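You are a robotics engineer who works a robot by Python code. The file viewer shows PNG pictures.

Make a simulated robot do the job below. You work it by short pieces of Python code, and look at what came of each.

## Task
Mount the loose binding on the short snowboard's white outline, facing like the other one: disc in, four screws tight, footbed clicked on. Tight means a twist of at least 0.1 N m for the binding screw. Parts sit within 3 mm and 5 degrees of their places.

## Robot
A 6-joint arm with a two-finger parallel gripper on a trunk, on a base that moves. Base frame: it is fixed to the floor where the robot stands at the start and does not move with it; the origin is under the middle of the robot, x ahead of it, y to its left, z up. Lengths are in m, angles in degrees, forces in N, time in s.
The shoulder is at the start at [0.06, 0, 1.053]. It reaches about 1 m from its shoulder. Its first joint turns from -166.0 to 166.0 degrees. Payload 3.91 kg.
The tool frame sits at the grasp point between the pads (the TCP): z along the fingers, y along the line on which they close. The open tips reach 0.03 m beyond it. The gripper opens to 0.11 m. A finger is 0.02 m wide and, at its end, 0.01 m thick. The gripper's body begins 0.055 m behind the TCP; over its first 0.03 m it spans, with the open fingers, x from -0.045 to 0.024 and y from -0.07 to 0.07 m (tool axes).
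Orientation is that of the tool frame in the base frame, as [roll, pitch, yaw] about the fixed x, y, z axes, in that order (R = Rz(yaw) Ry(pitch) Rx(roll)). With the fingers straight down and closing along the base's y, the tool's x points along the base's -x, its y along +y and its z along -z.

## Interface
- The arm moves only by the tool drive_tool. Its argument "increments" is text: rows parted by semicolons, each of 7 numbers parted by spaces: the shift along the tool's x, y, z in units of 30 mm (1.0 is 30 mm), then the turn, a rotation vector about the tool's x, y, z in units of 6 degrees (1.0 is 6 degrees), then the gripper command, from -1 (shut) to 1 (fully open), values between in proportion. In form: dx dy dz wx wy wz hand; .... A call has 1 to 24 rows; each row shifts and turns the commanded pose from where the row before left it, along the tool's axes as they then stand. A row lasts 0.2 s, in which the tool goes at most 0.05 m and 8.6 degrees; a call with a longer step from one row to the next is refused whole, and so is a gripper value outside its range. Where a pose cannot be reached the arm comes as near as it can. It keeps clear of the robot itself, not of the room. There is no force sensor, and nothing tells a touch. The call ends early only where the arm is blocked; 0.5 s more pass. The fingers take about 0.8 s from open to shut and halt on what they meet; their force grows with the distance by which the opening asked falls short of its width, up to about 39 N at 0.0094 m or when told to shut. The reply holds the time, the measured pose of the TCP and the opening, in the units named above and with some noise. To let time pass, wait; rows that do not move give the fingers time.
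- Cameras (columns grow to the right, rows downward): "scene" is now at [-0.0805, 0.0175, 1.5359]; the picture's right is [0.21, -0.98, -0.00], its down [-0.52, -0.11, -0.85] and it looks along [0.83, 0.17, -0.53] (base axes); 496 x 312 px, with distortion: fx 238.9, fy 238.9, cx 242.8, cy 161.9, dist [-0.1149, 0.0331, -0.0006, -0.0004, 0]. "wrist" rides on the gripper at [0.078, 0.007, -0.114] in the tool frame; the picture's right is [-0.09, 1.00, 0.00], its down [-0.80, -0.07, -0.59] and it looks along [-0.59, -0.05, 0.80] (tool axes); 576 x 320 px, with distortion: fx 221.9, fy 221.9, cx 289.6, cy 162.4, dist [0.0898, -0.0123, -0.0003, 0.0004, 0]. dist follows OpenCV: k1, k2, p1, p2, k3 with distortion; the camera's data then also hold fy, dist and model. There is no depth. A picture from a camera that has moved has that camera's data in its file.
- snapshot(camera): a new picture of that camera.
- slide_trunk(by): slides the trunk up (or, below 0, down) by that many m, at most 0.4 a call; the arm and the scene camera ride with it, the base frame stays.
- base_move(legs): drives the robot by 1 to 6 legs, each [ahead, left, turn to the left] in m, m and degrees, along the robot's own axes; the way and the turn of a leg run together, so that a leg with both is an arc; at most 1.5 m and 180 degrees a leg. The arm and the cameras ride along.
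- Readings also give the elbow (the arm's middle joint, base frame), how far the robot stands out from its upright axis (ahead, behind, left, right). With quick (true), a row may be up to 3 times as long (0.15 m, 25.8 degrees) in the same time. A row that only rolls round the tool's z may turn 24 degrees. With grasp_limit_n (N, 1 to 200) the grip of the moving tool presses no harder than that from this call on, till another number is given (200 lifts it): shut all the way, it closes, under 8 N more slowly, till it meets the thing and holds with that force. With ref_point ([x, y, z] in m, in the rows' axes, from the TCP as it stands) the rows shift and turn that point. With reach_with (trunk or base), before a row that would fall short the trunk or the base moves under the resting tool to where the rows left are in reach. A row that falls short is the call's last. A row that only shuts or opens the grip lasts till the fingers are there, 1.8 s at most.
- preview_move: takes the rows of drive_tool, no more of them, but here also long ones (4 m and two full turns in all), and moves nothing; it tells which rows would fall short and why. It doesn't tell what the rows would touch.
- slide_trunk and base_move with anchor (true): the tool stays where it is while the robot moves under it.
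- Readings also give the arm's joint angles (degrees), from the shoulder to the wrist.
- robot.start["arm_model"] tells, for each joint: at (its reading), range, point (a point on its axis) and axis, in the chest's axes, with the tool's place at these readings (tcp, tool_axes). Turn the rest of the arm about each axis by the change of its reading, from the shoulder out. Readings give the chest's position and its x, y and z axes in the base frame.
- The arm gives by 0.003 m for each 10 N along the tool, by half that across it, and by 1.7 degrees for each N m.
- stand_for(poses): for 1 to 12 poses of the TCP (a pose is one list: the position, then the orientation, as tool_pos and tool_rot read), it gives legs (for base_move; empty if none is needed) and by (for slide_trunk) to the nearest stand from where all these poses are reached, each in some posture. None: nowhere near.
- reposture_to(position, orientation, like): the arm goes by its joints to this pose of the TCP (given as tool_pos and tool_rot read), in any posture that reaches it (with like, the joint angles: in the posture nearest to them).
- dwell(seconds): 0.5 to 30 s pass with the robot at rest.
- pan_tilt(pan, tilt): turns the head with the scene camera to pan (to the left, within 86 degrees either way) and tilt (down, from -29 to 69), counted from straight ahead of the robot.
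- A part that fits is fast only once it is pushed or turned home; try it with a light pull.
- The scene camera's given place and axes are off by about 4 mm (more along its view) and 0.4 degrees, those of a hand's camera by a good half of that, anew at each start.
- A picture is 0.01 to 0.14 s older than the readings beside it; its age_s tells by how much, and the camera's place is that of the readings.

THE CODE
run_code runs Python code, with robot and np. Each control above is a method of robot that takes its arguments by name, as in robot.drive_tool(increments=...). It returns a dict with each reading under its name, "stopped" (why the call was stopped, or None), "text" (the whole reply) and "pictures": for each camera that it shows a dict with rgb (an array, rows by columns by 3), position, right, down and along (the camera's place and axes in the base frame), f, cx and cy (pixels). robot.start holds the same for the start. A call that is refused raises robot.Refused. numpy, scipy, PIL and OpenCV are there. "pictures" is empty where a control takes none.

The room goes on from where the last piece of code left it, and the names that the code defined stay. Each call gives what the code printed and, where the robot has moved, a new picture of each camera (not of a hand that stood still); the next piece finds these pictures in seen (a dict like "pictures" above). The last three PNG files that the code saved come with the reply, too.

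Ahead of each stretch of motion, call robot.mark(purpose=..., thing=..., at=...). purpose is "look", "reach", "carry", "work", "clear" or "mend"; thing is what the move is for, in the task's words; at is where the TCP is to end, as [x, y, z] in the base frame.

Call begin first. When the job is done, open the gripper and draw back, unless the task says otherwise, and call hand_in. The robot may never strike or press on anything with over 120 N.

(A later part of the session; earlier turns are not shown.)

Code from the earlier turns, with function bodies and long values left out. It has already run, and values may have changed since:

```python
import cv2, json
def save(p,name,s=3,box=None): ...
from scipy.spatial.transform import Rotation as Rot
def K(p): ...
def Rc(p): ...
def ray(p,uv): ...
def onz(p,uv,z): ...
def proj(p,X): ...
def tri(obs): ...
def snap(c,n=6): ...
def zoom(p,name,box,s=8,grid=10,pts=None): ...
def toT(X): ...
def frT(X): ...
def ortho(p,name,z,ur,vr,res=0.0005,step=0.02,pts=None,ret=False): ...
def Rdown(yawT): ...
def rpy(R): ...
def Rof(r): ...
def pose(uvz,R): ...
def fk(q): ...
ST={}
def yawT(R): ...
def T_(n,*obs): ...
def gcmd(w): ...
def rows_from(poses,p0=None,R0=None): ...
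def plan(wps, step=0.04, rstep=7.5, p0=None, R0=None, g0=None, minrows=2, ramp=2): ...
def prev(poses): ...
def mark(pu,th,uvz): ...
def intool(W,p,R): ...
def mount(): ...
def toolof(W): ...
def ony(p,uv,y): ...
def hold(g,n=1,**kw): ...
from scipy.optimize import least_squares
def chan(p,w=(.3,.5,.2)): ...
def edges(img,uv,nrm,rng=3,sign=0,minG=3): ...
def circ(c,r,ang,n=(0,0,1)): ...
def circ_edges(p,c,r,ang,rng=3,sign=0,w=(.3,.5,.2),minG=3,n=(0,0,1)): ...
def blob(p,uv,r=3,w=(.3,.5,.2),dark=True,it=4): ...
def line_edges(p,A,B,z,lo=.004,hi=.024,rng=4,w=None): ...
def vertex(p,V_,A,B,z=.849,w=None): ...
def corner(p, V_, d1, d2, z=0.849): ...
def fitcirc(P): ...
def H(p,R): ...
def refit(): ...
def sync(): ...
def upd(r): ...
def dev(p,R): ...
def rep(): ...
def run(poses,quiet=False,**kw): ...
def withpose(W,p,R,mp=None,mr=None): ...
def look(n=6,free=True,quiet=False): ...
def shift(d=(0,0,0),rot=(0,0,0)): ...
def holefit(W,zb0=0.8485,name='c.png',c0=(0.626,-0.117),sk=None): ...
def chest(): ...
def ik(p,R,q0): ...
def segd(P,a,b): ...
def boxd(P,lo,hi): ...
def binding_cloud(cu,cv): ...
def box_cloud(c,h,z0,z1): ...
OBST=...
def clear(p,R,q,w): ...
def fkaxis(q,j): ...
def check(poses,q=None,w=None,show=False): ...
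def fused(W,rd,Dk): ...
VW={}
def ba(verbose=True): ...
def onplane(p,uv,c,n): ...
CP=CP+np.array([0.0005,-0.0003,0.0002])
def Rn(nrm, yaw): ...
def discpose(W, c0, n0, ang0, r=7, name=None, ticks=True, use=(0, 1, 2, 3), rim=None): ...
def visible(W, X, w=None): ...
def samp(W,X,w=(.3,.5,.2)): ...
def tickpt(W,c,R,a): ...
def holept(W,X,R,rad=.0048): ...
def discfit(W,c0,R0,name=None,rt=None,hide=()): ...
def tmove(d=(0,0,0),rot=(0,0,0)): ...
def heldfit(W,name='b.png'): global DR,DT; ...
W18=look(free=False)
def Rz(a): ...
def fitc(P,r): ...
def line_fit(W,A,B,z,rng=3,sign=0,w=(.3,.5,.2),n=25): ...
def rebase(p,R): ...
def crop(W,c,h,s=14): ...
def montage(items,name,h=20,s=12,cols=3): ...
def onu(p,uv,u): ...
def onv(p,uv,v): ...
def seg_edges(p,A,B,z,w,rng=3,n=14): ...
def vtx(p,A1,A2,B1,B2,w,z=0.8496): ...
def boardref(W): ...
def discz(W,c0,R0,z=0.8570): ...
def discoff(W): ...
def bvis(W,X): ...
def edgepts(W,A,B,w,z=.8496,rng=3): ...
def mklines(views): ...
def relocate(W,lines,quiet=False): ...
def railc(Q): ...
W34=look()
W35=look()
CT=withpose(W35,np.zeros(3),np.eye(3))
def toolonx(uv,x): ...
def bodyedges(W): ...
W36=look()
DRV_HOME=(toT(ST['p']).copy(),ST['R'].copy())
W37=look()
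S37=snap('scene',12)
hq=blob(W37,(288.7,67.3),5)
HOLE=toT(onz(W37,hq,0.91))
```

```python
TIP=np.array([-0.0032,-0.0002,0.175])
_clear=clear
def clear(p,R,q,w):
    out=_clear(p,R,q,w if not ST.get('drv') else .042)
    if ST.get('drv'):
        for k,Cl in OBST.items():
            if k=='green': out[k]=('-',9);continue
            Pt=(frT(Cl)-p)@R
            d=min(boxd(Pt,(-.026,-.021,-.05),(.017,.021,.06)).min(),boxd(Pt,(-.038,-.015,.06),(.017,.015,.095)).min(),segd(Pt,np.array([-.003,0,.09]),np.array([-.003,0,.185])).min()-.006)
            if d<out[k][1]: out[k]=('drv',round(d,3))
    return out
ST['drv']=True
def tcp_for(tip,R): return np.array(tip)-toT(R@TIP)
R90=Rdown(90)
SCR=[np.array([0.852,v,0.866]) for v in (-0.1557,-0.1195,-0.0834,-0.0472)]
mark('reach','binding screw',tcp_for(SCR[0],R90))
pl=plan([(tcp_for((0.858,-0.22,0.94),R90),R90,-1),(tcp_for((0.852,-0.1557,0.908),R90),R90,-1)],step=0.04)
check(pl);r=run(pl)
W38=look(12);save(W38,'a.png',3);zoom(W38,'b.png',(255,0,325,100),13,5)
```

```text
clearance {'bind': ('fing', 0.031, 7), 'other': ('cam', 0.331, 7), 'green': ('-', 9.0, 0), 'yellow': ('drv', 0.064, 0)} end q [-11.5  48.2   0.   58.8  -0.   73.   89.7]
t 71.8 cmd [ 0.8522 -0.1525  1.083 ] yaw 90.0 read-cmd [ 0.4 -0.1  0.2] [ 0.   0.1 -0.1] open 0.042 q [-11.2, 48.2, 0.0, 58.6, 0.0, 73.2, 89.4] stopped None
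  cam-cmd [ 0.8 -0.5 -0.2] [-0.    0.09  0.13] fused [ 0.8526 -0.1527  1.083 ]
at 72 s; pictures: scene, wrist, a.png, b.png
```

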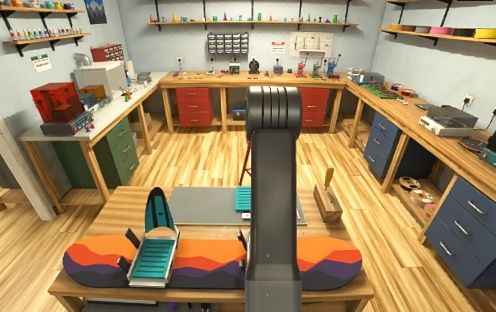

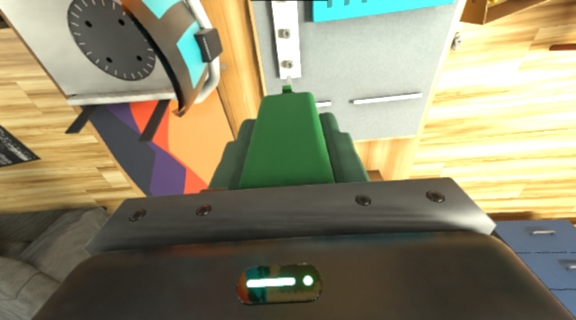

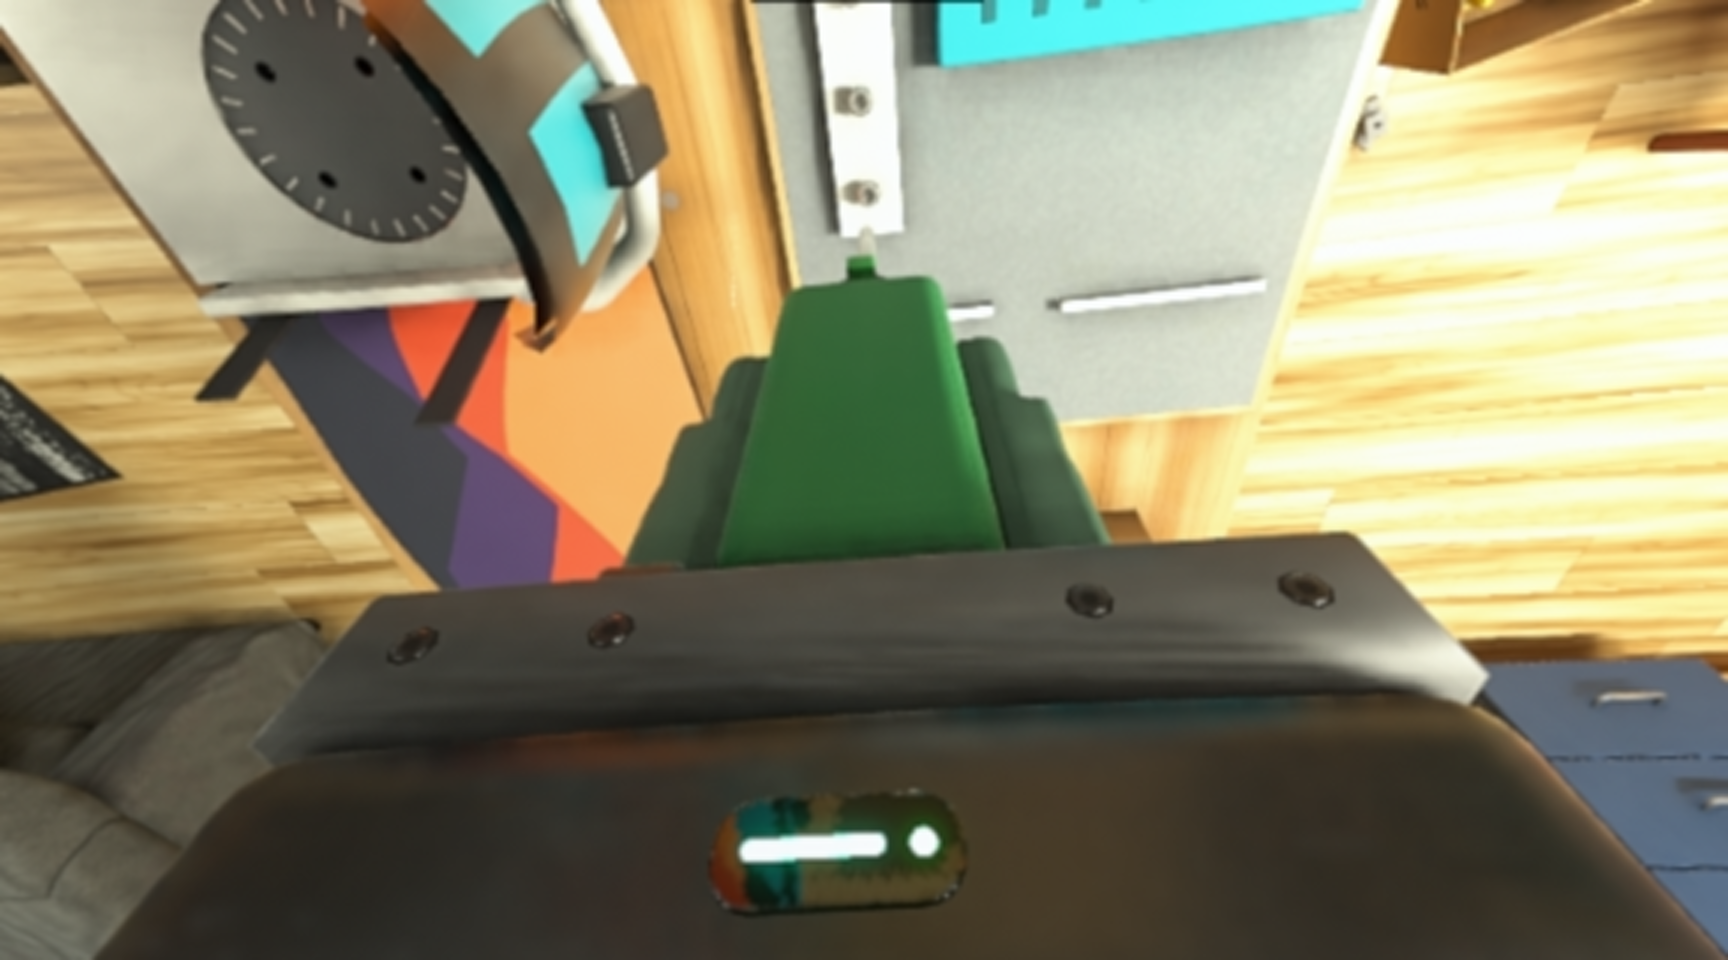

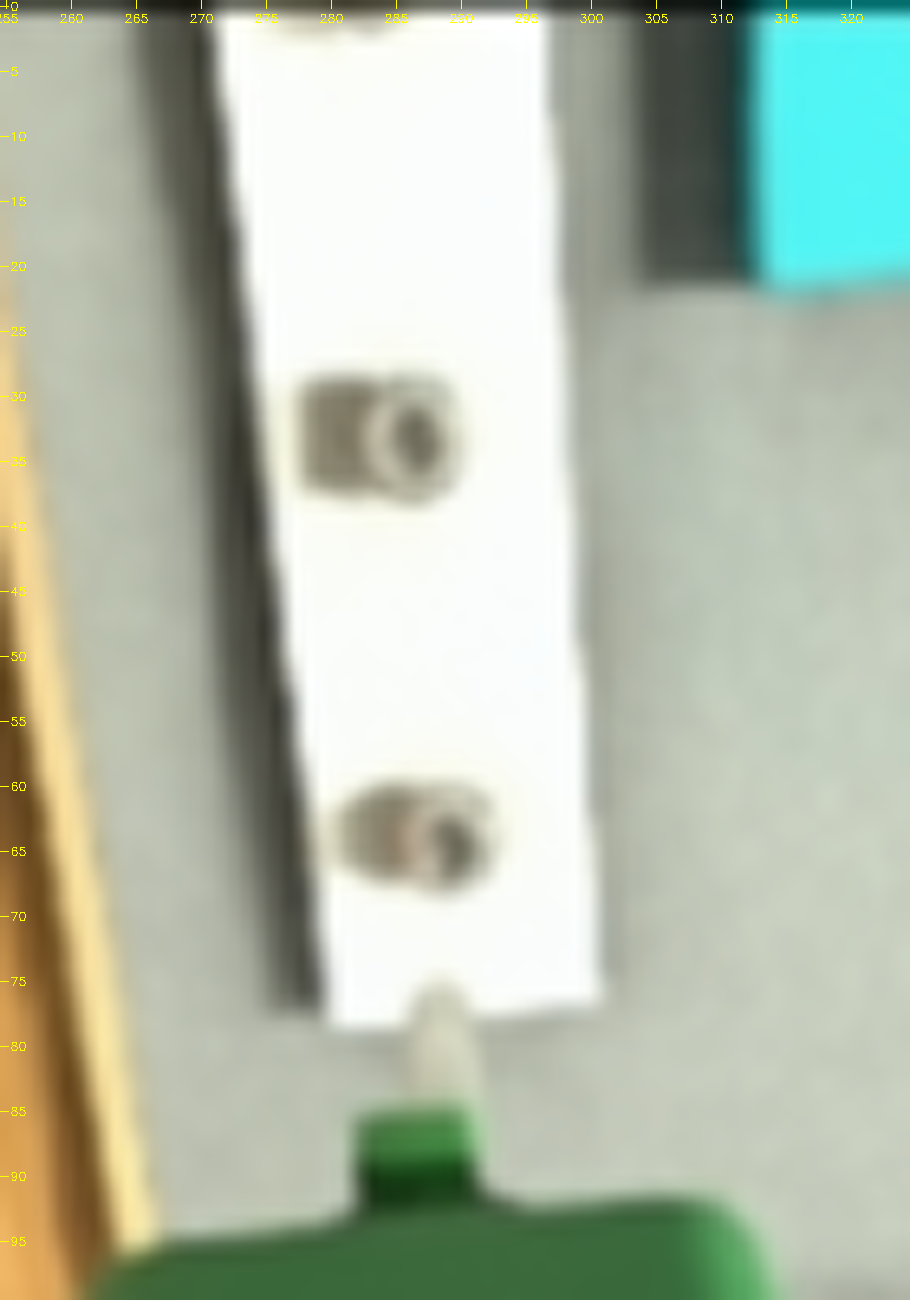

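```python
T_('s4',(W38,(288.6,64.4)),(W18,(439,169.3)));T_('s4',(W38,(288.6,64.4)),(VW[2],(307,120.7)));T_('s3',(W38,(286,33.3)),(VW[2],(328.1,123.7)))
T_('blk near',(W38,(280,78.6)),(VW[2],(296.6,108.6)),(VW[13],(402.5,102.3)));T_('blk far',(W38,(300.6,76.8)),(VW[2],(293.7,125.5)),(VW[13],(374.5,103.5)))
def blockfit(W,z=0.8585):
    a=line_fit(W,(0.837,-0.17),(0.837,-0.11),z,3,0);b=line_fit(W,(0.868,-0.17),(0.868,-0.11),z,3,0);return a,b
print(blockfit(W38))
print(toT(onz(W38,[(288.6,64.2),(286,33.3)],0.8655)))
T_('footbed',(W38,(312.6,22.3)),(VW[2],(326.5,141.3)),(VW[13],(354.5,153)))
T_('adjuster',(W38,(216,29)),(VW[13],(503,207)));T_('adjuster',(W38,(223,49)),(VW[13],(467,173)))
for x in (-0.002,-0.003,-0.004): print(x,toolonx([(288.4,74.3)],x))
```

```text
s4 [ 0.8521 -0.1549  0.8658] [-0.22  0.24 -0.54  0.25]
s4 [ 0.8527 -0.1551  0.8651] [ 0.22  0.26  0.23 -0.14]
s3 [ 0.8525 -0.1189  0.8644] [ 0.22  0.28  0.22 -0.12]
blk near [ 0.8379 -0.1749  0.8583] [ 0.03  0.43  0.53  0.03 -0.13 -0.32]
blk far [ 0.8685 -0.1751  0.8573] [ 0.21  0.29 -0.14 -0.43 -0.32  0.71]
((array([ 0.8376, -0.14  ]), np.float64(90.47), np.float64(0.13)), (array([ 0.8681, -0.14  ]), np.float64(90.52), np.float64(0.22)))
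[[ 0.8524 -0.1544  0.8655]
 [ 0.8523 -0.1185  0.8655]]
footbed [ 0.8867 -0.1114  0.8626] [ 0.24  0.88  0.49 -0.28 -0.28  0.14]
adjuster [ 0.7847 -0.1038  0.958 ] [ -5.95   6.81 -12.08   1.73]
adjuster [ 0.786  -0.1191  0.9229] [ 1.74 -1.6   3.26 -0.58]
-0.002 [[-0.002  -0.0001  0.1707]]
-0.003 [[-0.003  -0.0002  0.1743]]
-0.004 [[-0.004  -0.0003  0.178 ]]
at 72 s; pictures: none, as the robot has not moved
```

```python
TIP=np.array([-0.0042,-0.0002,0.176])
def tipw(W): return toT(W['tp']+W['tR']@TIP)
SCR=[np.array([0.8524,-0.1547+0.0361*i,0.8653]) for i in range(4)]
d=SCR[0]+[0,0.0008,0.004]-tipw(W38);print(d)
r=run(plan([(*shift(d),-1)],step=0.016))
W39=look(12);print(tipw(W39))
def tipzoom(W,name='b.png',pts=None): zoom(W,name,(262,30,316,96),18,5,pts)
tipzoom(W39,pts=proj(W39,frT([SCR[0],SCR[1],tipw(W39)])))
print(blockfit(W39))
```

```text
[ 0.0003  0.003  -0.0377]
t 73.0 cmd [ 0.8525 -0.1495  1.0453] yaw 90.0 read-cmd [-0.4 -1.2 -2. ] [ 0.   0.1 -0.1] open 0.042 q [-11.5, 50.4, 0.0, 61.1, 0.0, 68.5, 89.7] stopped None
  cam-cmd [-1.4 -0.6 -1. ] [ 0.05  0.2  -0.02] fused [ 0.8519 -0.1501  1.0443]
[ 0.8512 -0.1542  0.8683]
((array([ 0.8376, -0.14  ]), np.float64(90.31), np.float64(0.12)), (array([ 0.8681, -0.14  ]), np.float64(90.3), np.float64(0.21)))
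at 73 s; pictures: scene, wrist, b.png
```

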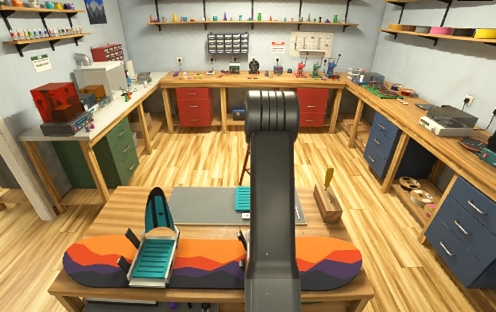

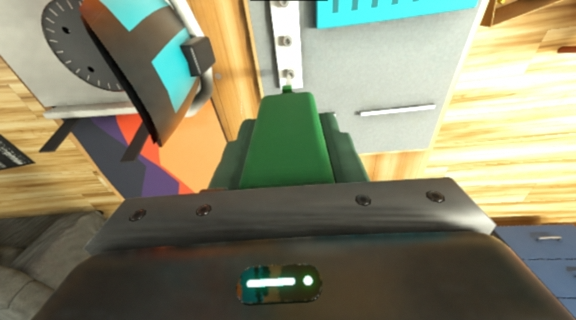

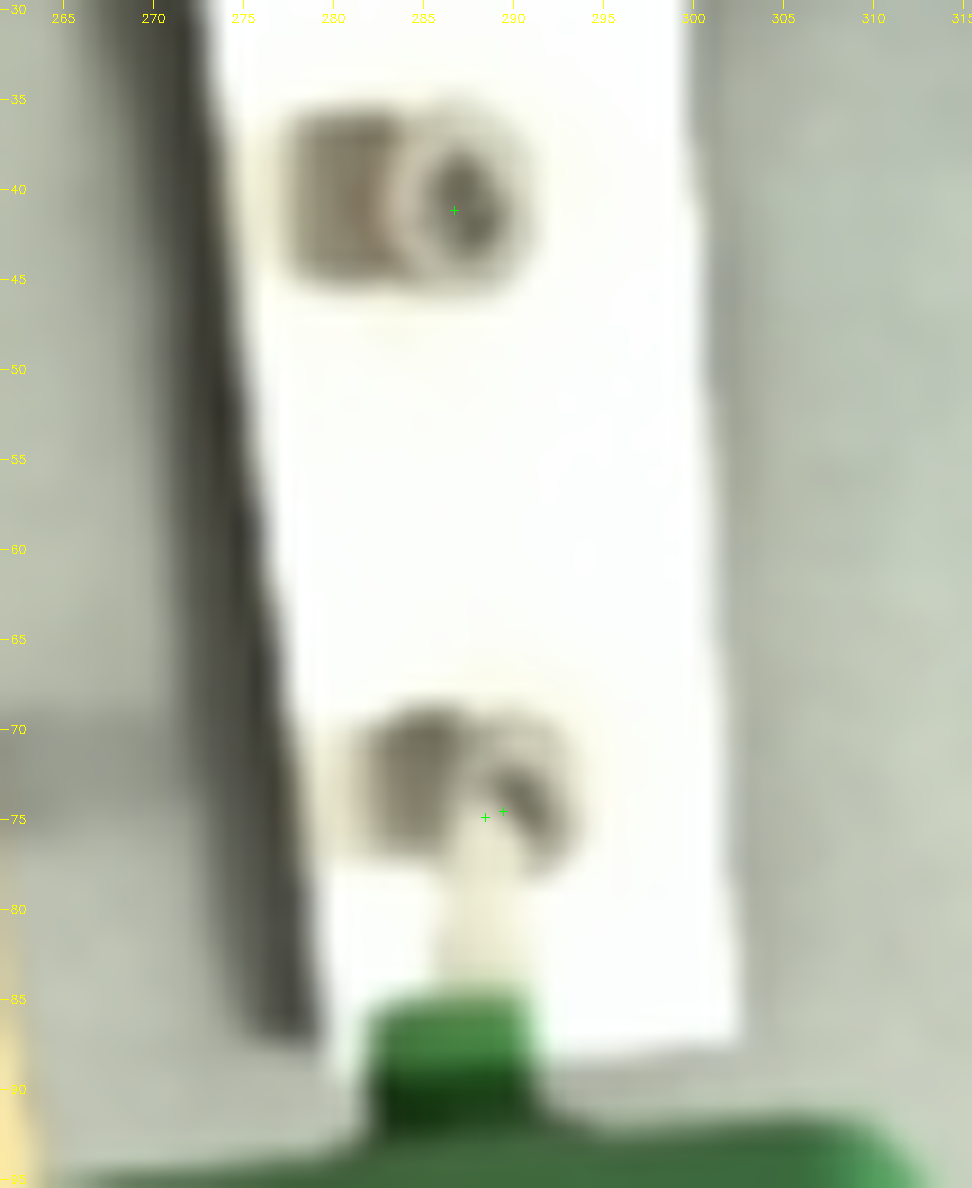

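```python
r=run(plan([(*shift((0.0014,0.0,-0.001)),-1),(*shift((0.0014,-0.0002,-0.0065)),-1)],step=0.003))
W40=look(12,free=False);print(tipw(W40))
tipzoom(W40,pts=proj(W40,frT([SCR[0],SCR[1],tipw(W40)])));print(blockfit(W40))
```

```text
t 74.1 cmd [ 0.8539 -0.1497  1.0388] yaw 90.0 read-cmd [-0.8 -1.9 -0.2] [ 0.   0.1 -0.1] open 0.042 q [-11.5, 51.1, 0.0, 60.9, 0.0, 68.0, 89.7] stopped None
  cam-cmd [-1.5 -0.8 -0.5] [0.07 0.11 0.09] fused [ 0.8527 -0.151   1.0385]
[ 0.8522 -0.1551  0.8625]
((array([ 0.8362, -0.14  ]), np.float64(90.33), np.float64(0.1)), (array([ 0.8667, -0.1399]), np.float64(90.54), np.float64(0.17)))
at 74 s; pictures: scene, wrist, b.png
```

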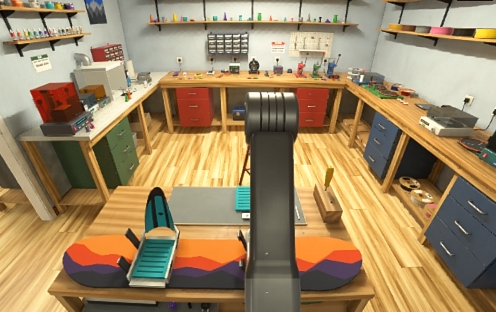

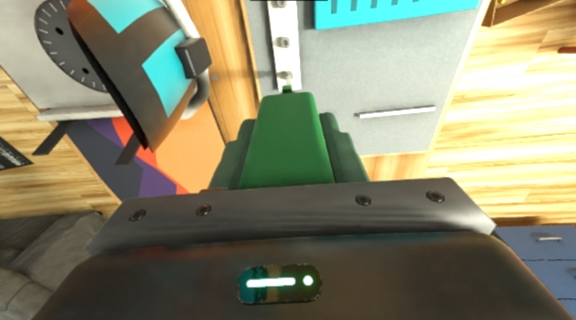

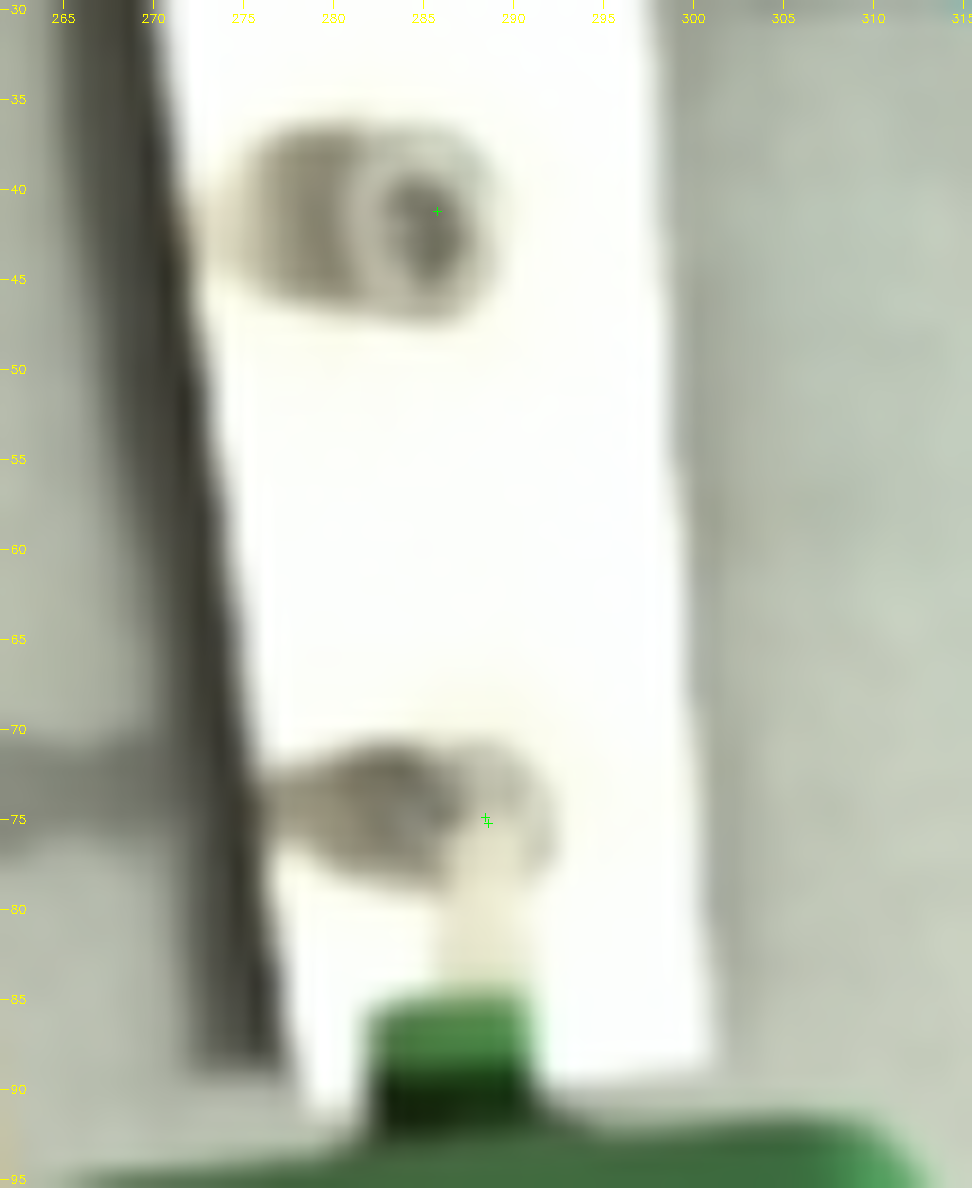

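```python
def patch(W,X,h,res=.0004):
    im,us,vs=ortho(W,None,X[2],(X[0]-h,X[0]+h+res/2),(X[1]-h,X[1]+h+res/2),res,ret=True)
    g=np.log(im.astype(np.float32).mean(2)+25);return g-cv2.GaussianBlur(g,(0,0),9),us,vs
def mklm(W,pts,h=.010): return [(np.array(X,float),patch(W,X,h)[0],h) for X in pts]
def track(W,LM,quiet=False,srch=.005,prior=(1.2,.15)):
    Q=W
    for it in range(2):
        Xs=[];uv=[]
        for X,tpl,h in LM:
            q=proj(Q,frT(X))[0]
            if not(12<q[0]<564 and 9<q[1]<185): continue
            im,us,vs=patch(Q,X,h+srch);m=cv2.matchTemplate(im,tpl,cv2.TM_CCOEFF_NORMED);_,mv,_,(j,i)=cv2.minMaxLoc(m)
            if mv<.6 or min(i,j)==0 or i>=m.shape[0]-1 or j>=m.shape[1]-1: continue
            di=.5*(m[i-1,j]-m[i+1,j])/(m[i-1,j]-2*m[i,j]+m[i+1,j]);dj=.5*(m[i,j-1]-m[i,j+1])/(m[i,j-1]-2*m[i,j]+m[i,j+1])
            Y=X+np.array([srch-(i+di)*.0004,srch-(j+dj)*.0004,0])+np.array([(us[0]-(X[0]+h+srch))-.0002,(vs[0]-(X[1]+h+srch))-.0002,0]);Xs.append(X);uv.append(proj(Q,frT(Y))[0])
        Xs=np.array(Xs);uv=np.array(uv)
        def mk(x): return withpose(W,W['tp']+frT(x[:3]*1e-3),Rot.from_rotvec(frT(np.radians(x[3:]))).as_matrix()@W['tR'])
        s=least_squares(lambda x:np.r_[(proj(mk(x),frT(Xs))-uv).ravel()/.15,x[:3]/prior[0],x[3:]/prior[1]],np.zeros(6),loss='cauchy');Q=mk(s.x)
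    c=W['cmd']
    if not quiet: print('  track n',len(Xs),'med',np.round(np.median(np.abs(s.fun[:-6]))*.15,2),'tcp-cmd',np.round(toT(Q['tp']-c[0])*1e3,1),np.round(toT(np.degrees(Rot.from_matrix(Q['tR']@c[1].T).as_rotvec())),2),'tip',tipw(Q),'tip-cmd',np.round((tipw(Q)-toT(c[0]+c[1]@TIP))*1e3,1))
    return Q
px=[((312.6,22.3),.8626),((88,23),.8565),((109,59.5),.8565),((139,57.5),.8565),((121,21.5),.8565),((353,101),.855),((421,94.5),.857),((223,67),.841),((416,134.5),.851),((286,33.3),.8653),((66,95),.859),((155,152),.8496),((186,169),.8496),((400,12),.8626)]
LMS=mklm(W38,[toT(onz(W38,q,z)) for q,z in px[:-1]])
for W in (W38,W39,W40): Q=track(W,LMS)
```

```text
track n 13 med 0.02 tcp-cmd [ 0.5 -0.3 -0.1] [0.02 0.1  0.03] tip [ 0.8522 -0.1569  0.9069] tip-cmd [ 0.2 -0.2 -0.1]
  track n 11 med 0.06 tcp-cmd [-0.4 -0.7 -1.1] [-0.04  0.2  -0.02] tip [ 0.8512 -0.1545  0.8682] tip-cmd [-1.  -0.8 -1.1]
  track n 10 med 0.1 tcp-cmd [ 0.2 -0.5 -0. ] [0.03 0.1  0.01] tip [ 0.8535 -0.1543  0.8628] tip-cmd [-0.1 -0.4 -0. ]
at 74 s; pictures: none, as the robot has not moved
```

```python
r=run(plan([(*shift((-0.0007,0,-0.0025)),-1)],step=0.002))
W41=look(12,free=False);Q=track(W41,LMS)
tipzoom(W41,pts=proj(Q,frT([SCR[0],SCR[1],tipw(Q)])))
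```

```text
t 74.9 cmd [ 0.8532 -0.1497  1.0363] yaw 90.0 read-cmd [ 0.3 -0.9  0.2] [ 0.   0.1 -0.1] open 0.042 q [-11.5, 51.2, 0.0, 61.2, 0.0, 67.6, 89.7] stopped None
  cam-cmd [ 0.1  0.5 -0.9] [0.   0.06 0.03] fused [ 0.8534 -0.1499  1.036 ]
  track n 10 med 0.11 tcp-cmd [-0.3 -0.6 -0.4] [0.02 0.08 0.01] tip [ 0.8524 -0.1544  0.8599] tip-cmd [-0.5 -0.5 -0.5]
at 75 s; pictures: scene, wrist, b.png
```

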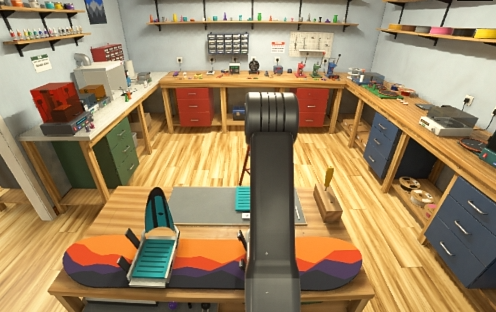

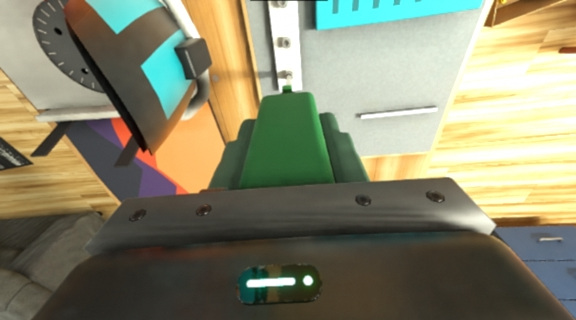

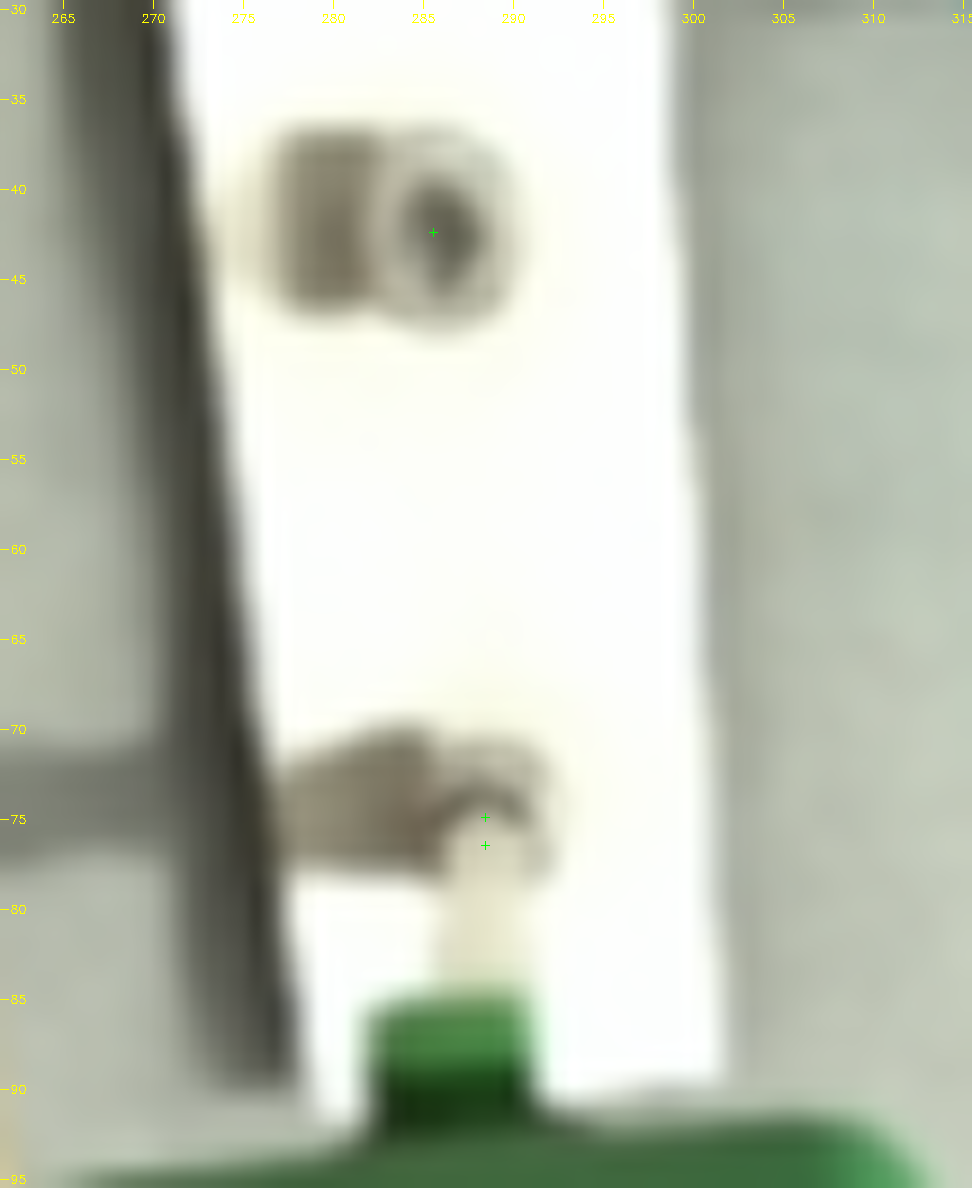

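```python
r=run(plan([(*shift((0,0,-0.0025)),-1)],step=0.002))
W42=look(12,free=False);Q=track(W42,LMS)
tipzoom(W42,pts=proj(Q,frT([SCR[0],SCR[1],tipw(Q)])))
```

```text
t 75.6 cmd [ 0.8532 -0.1497  1.0338] yaw 90.0 read-cmd [ 0.4 -0.9  2.5] [-0.1  0.1 -0.1] open 0.042 q [-11.5, 51.3, 0.0, 61.2, -0.1, 67.5, 89.8] stopped None
  cam-cmd [0.3 0.5 1.4] [-0.08  0.    0.03] fused [ 0.8535 -0.1499  1.0358]
  track n 10 med 0.1 tcp-cmd [ 0.1 -0.3  1.3] [-0.11  0.07  0.03] tip [ 0.8529 -0.1546  0.8591] tip-cmd [-0.1 -0.7  1.3]
at 76 s; pictures: scene, wrist, b.png
```

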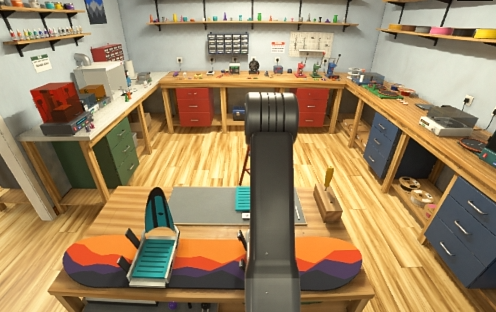

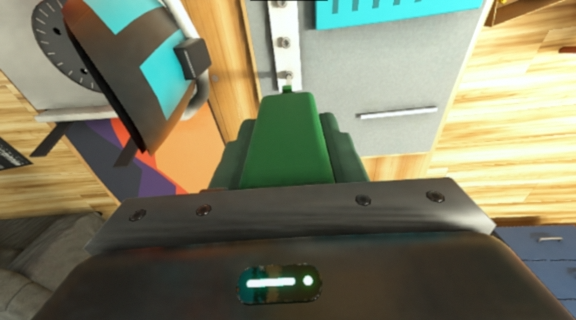

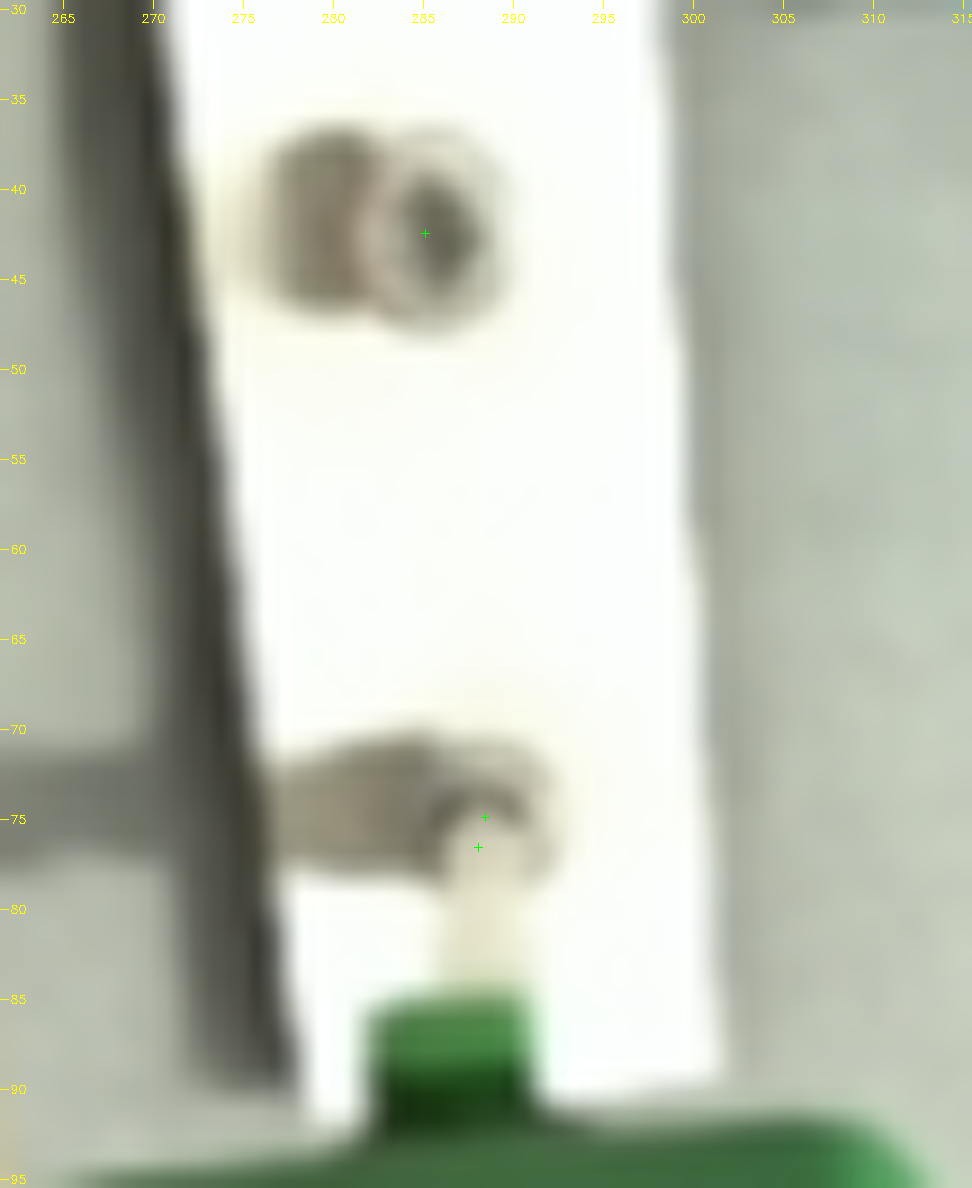

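```python
mark('carry','binding screw',(0.65,-0.132,1.04))
r=run(plan([(*shift((0,0,0.03)),-1)],step=0.01))
W43=look(12);Q=track(W43,LMS)
tipzoom(W43,pts=proj(Q,frT([SCR[0],SCR[1],tipw(Q)])))
```

```text
t 77.0 cmd [ 0.8532 -0.1497  1.0638] yaw 90.0 read-cmd [ 0.  -0.9 -0.2] [ 0.   0.1 -0.1] open 0.042 q [-11.5, 49.3, 0.0, 59.8, 0.0, 70.9, 89.7] stopped None
  cam-cmd [-1.6 -1.9 -0.8] [0.04 0.2  0.05] fused [ 0.8526 -0.1506  1.0635]
  track n 12 med 0.06 tcp-cmd [ 0.  -0.6 -1. ] [-0.01  0.19 -0.01] tip [ 0.8524 -0.1545  0.8868] tip-cmd [-0.5 -0.6 -1. ]
at 77 s; pictures: scene, wrist, b.png
```

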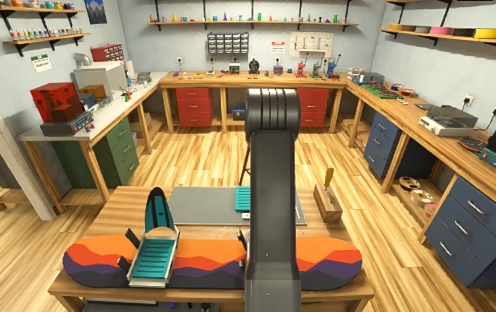

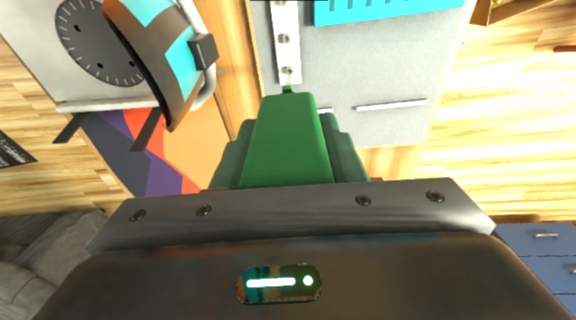

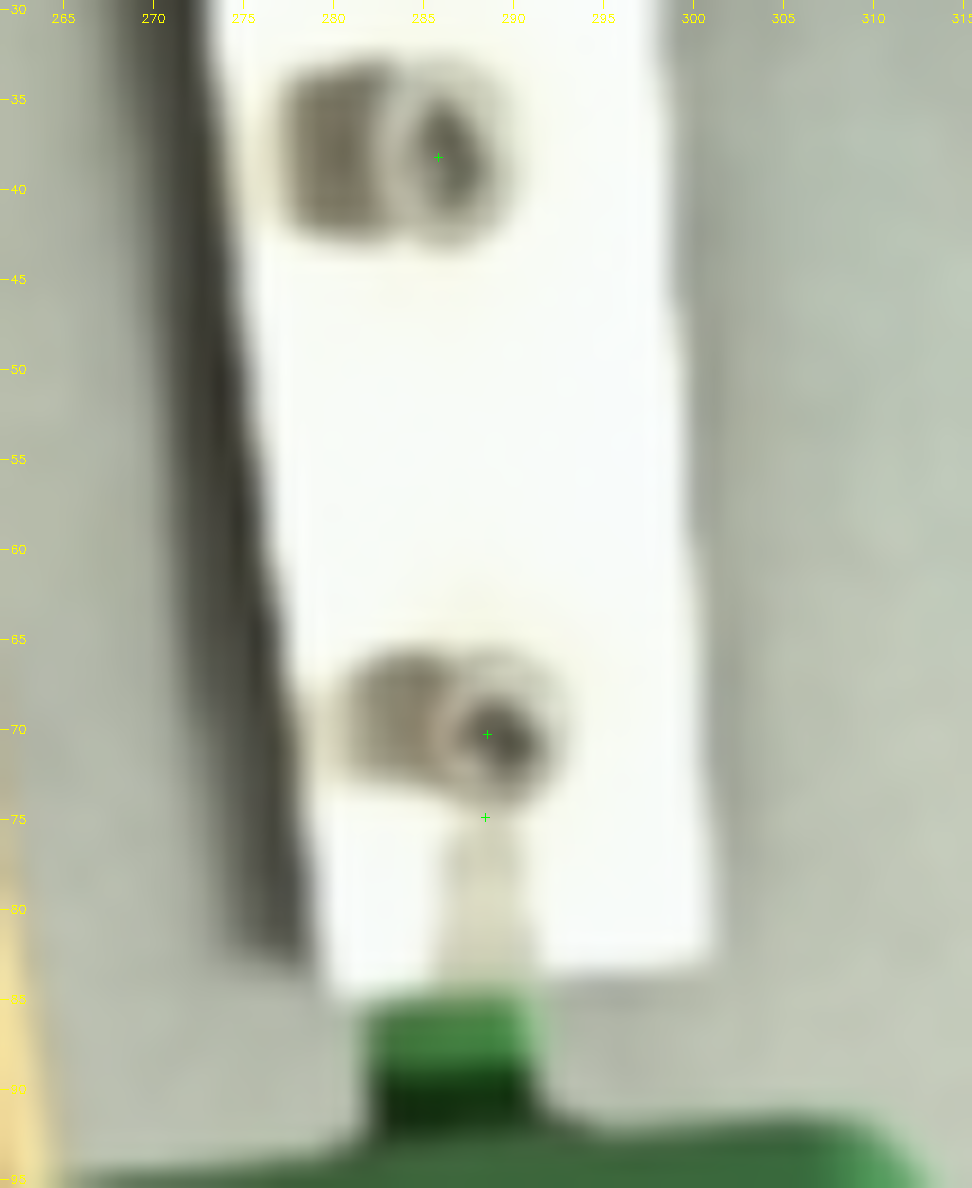

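```python
mark('mend','binding screw',tcp_for((0.8524,-0.1547,0.859),R90))
r=run(plan([(*shift((0,0,-0.024)),-1),(*shift((0,0,-0.0325)),-1)],step=0.008)+[])
W44=look(12,free=False);Q=track(W44,LMS)
raw=[robot.snapshot(camera='wrist')['pictures']['wrist'] for i in range(3)]
montage([(W42,(288,76)),(W44,(288,76)),(raw[0],(288,76))],'b.png',12,22)
```

```text
t 78.4 cmd [ 0.8532 -0.1497  1.0313] yaw 90.0 read-cmd [-0.6 -1.1  4.2] [-0.2 -0.1  0.1] open 0.042 q [-11.5, 51.2, 0.0, 61.3, -0.2, 67.3, 89.8] stopped None
  cam-cmd [ 0.5 -0.3  3.6] [-0.01 -0.11  0.22] fused [ 0.8531 -0.1504  1.0352]
  track n 10 med 0.11 tcp-cmd [ 0.2 -1.1  3.8] [-0.08 -0.13  0.11] tip [ 0.8535 -0.1552  0.8591] tip-cmd [ 0.6 -1.3  3.8]
at 87 s; pictures: scene, wrist, b.png
```

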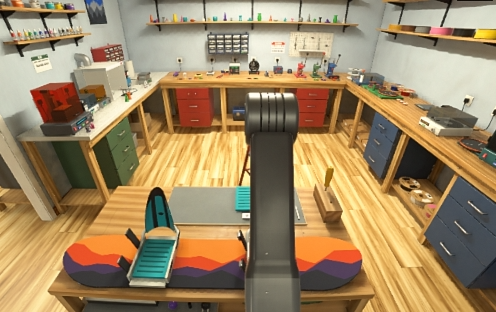

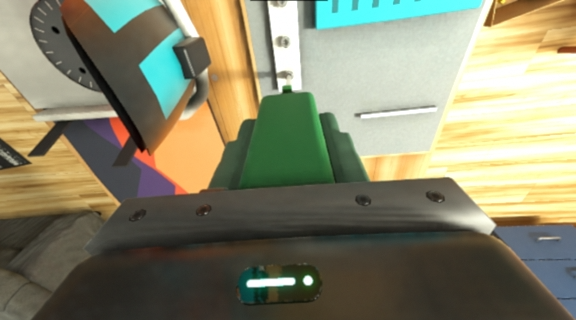

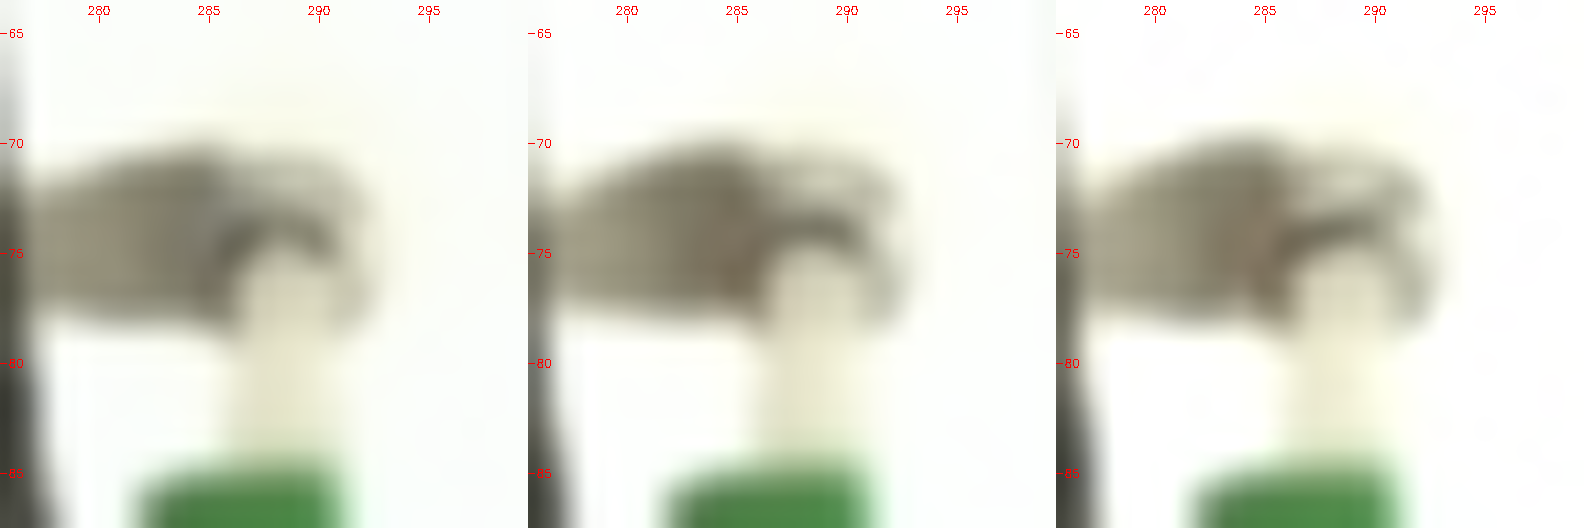

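```python
r=run(plan([(*shift((0,0,0.012)),-1),(*shift((0,0,0.035)),-1)],step=0.007))
W45=look(12);Q=track(W45,LMS)
tipzoom(W45,pts=proj(Q,frT([SCR[0],SCR[1],tipw(Q)])))
```

```text
t 92.4 cmd [ 0.8532 -0.1497  1.0663] yaw 90.0 read-cmd [-0.  -0.8 -0.4] [0.1 0.1 0. ] open 0.042 q [-11.5, 49.1, 0.0, 59.7, 0.0, 71.2, 89.7] stopped None
  cam-cmd [-0.5  0.1  1.3] [ 0.1   0.07 -0.04] fused [ 0.853  -0.1499  1.0666]
  track n 12 med 0.08 tcp-cmd [-0.3 -0.2 -1.3] [-0.02  0.16  0.01] tip [ 0.8522 -0.1541  0.889 ] tip-cmd [-0.7 -0.2 -1.3]
at 92 s; pictures: scene, wrist, b.png
```

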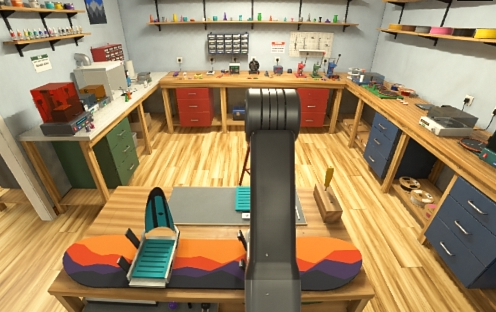

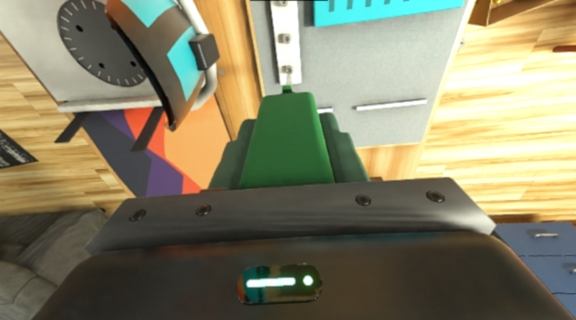

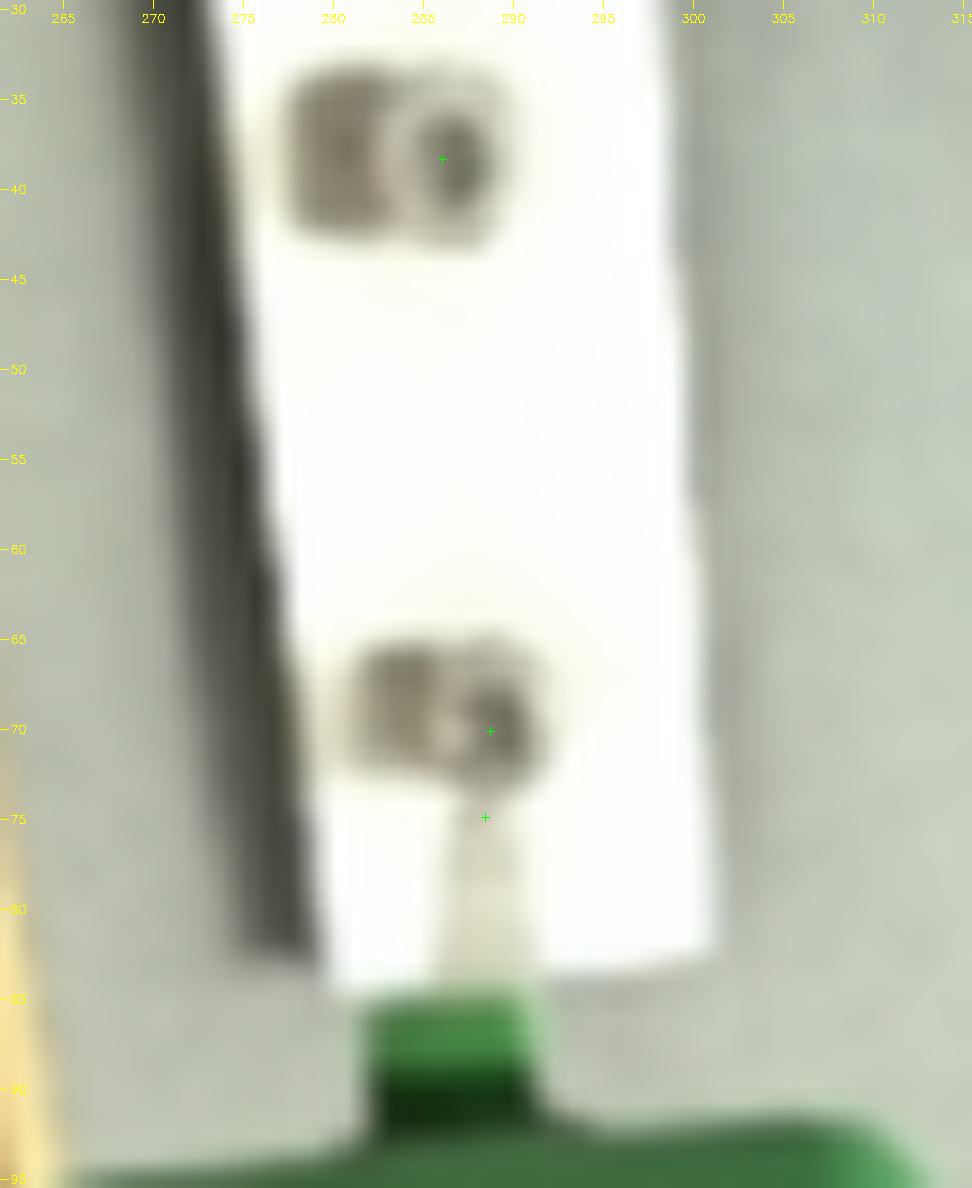

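```python
mark('mend','power driver',DRV_HOME[0])
LMD=mklm(W37,[toT(onz(W37,q,z)) for q,z in [((244.7,41.3),.91),((401,21.3),.91),((389,94.5),1.036),((289,67.3),.91),((140,38),.8496),((106,75),.852),((54,44),.8496),((383,17.5),.841),((249,35),.841)]],h=.008)
pl=plan([(tcp_for((0.856,-0.20,0.935),R90),R90,-1),(tcp_for((0.875,-0.37,0.945),R90),R90,-1),((0.8781,-0.4070,1.1135),DRV_HOME[1],-1)],step=0.04)
check(pl);r=run(pl)
W46=look(12);Q=track(W46,LMD);print(HOLE)
zoom(W46,'b.png',(262,40,316,96),18,5,proj(Q,frT([HOLE,tipw(Q),np.r_[tipw(Q)[:2],.91]])))
```

```text
clearance {'bind': ('fing', 0.036, 0), 'other': ('cam', 0.341, 0), 'green': ('-', 9.0, 0), 'yellow': ('drv', 0.06, 7)} end q [ 9.9 61.8  0.  27.6  0.1 90.5 68.1]
t 94.5 cmd [ 0.8781 -0.407   1.1135] yaw 90.2 read-cmd [-1.1 -3.3 -0.4] [ 0.2  0.1 -0.2] open 0.042 q [10.0, 61.6, 0.0, 27.6, 0.0, 90.7, 68.2] stopped None
  cam-cmd [-2.2 -2.2 -1.3] [ 0.17  0.11 -0.2 ] fused [ 0.877  -0.4088  1.1129]
  track n 9 med 0.06 tcp-cmd [-0.4 -2.1  0.1] [ 0.29  0.15 -0.06] tip [ 0.8771 -0.4124  0.9376] tip-cmd [-0.8 -1.2  0.1]
[ 0.8781 -0.412   0.91  ]
at 94 s; pictures: scene, wrist, b.png
```

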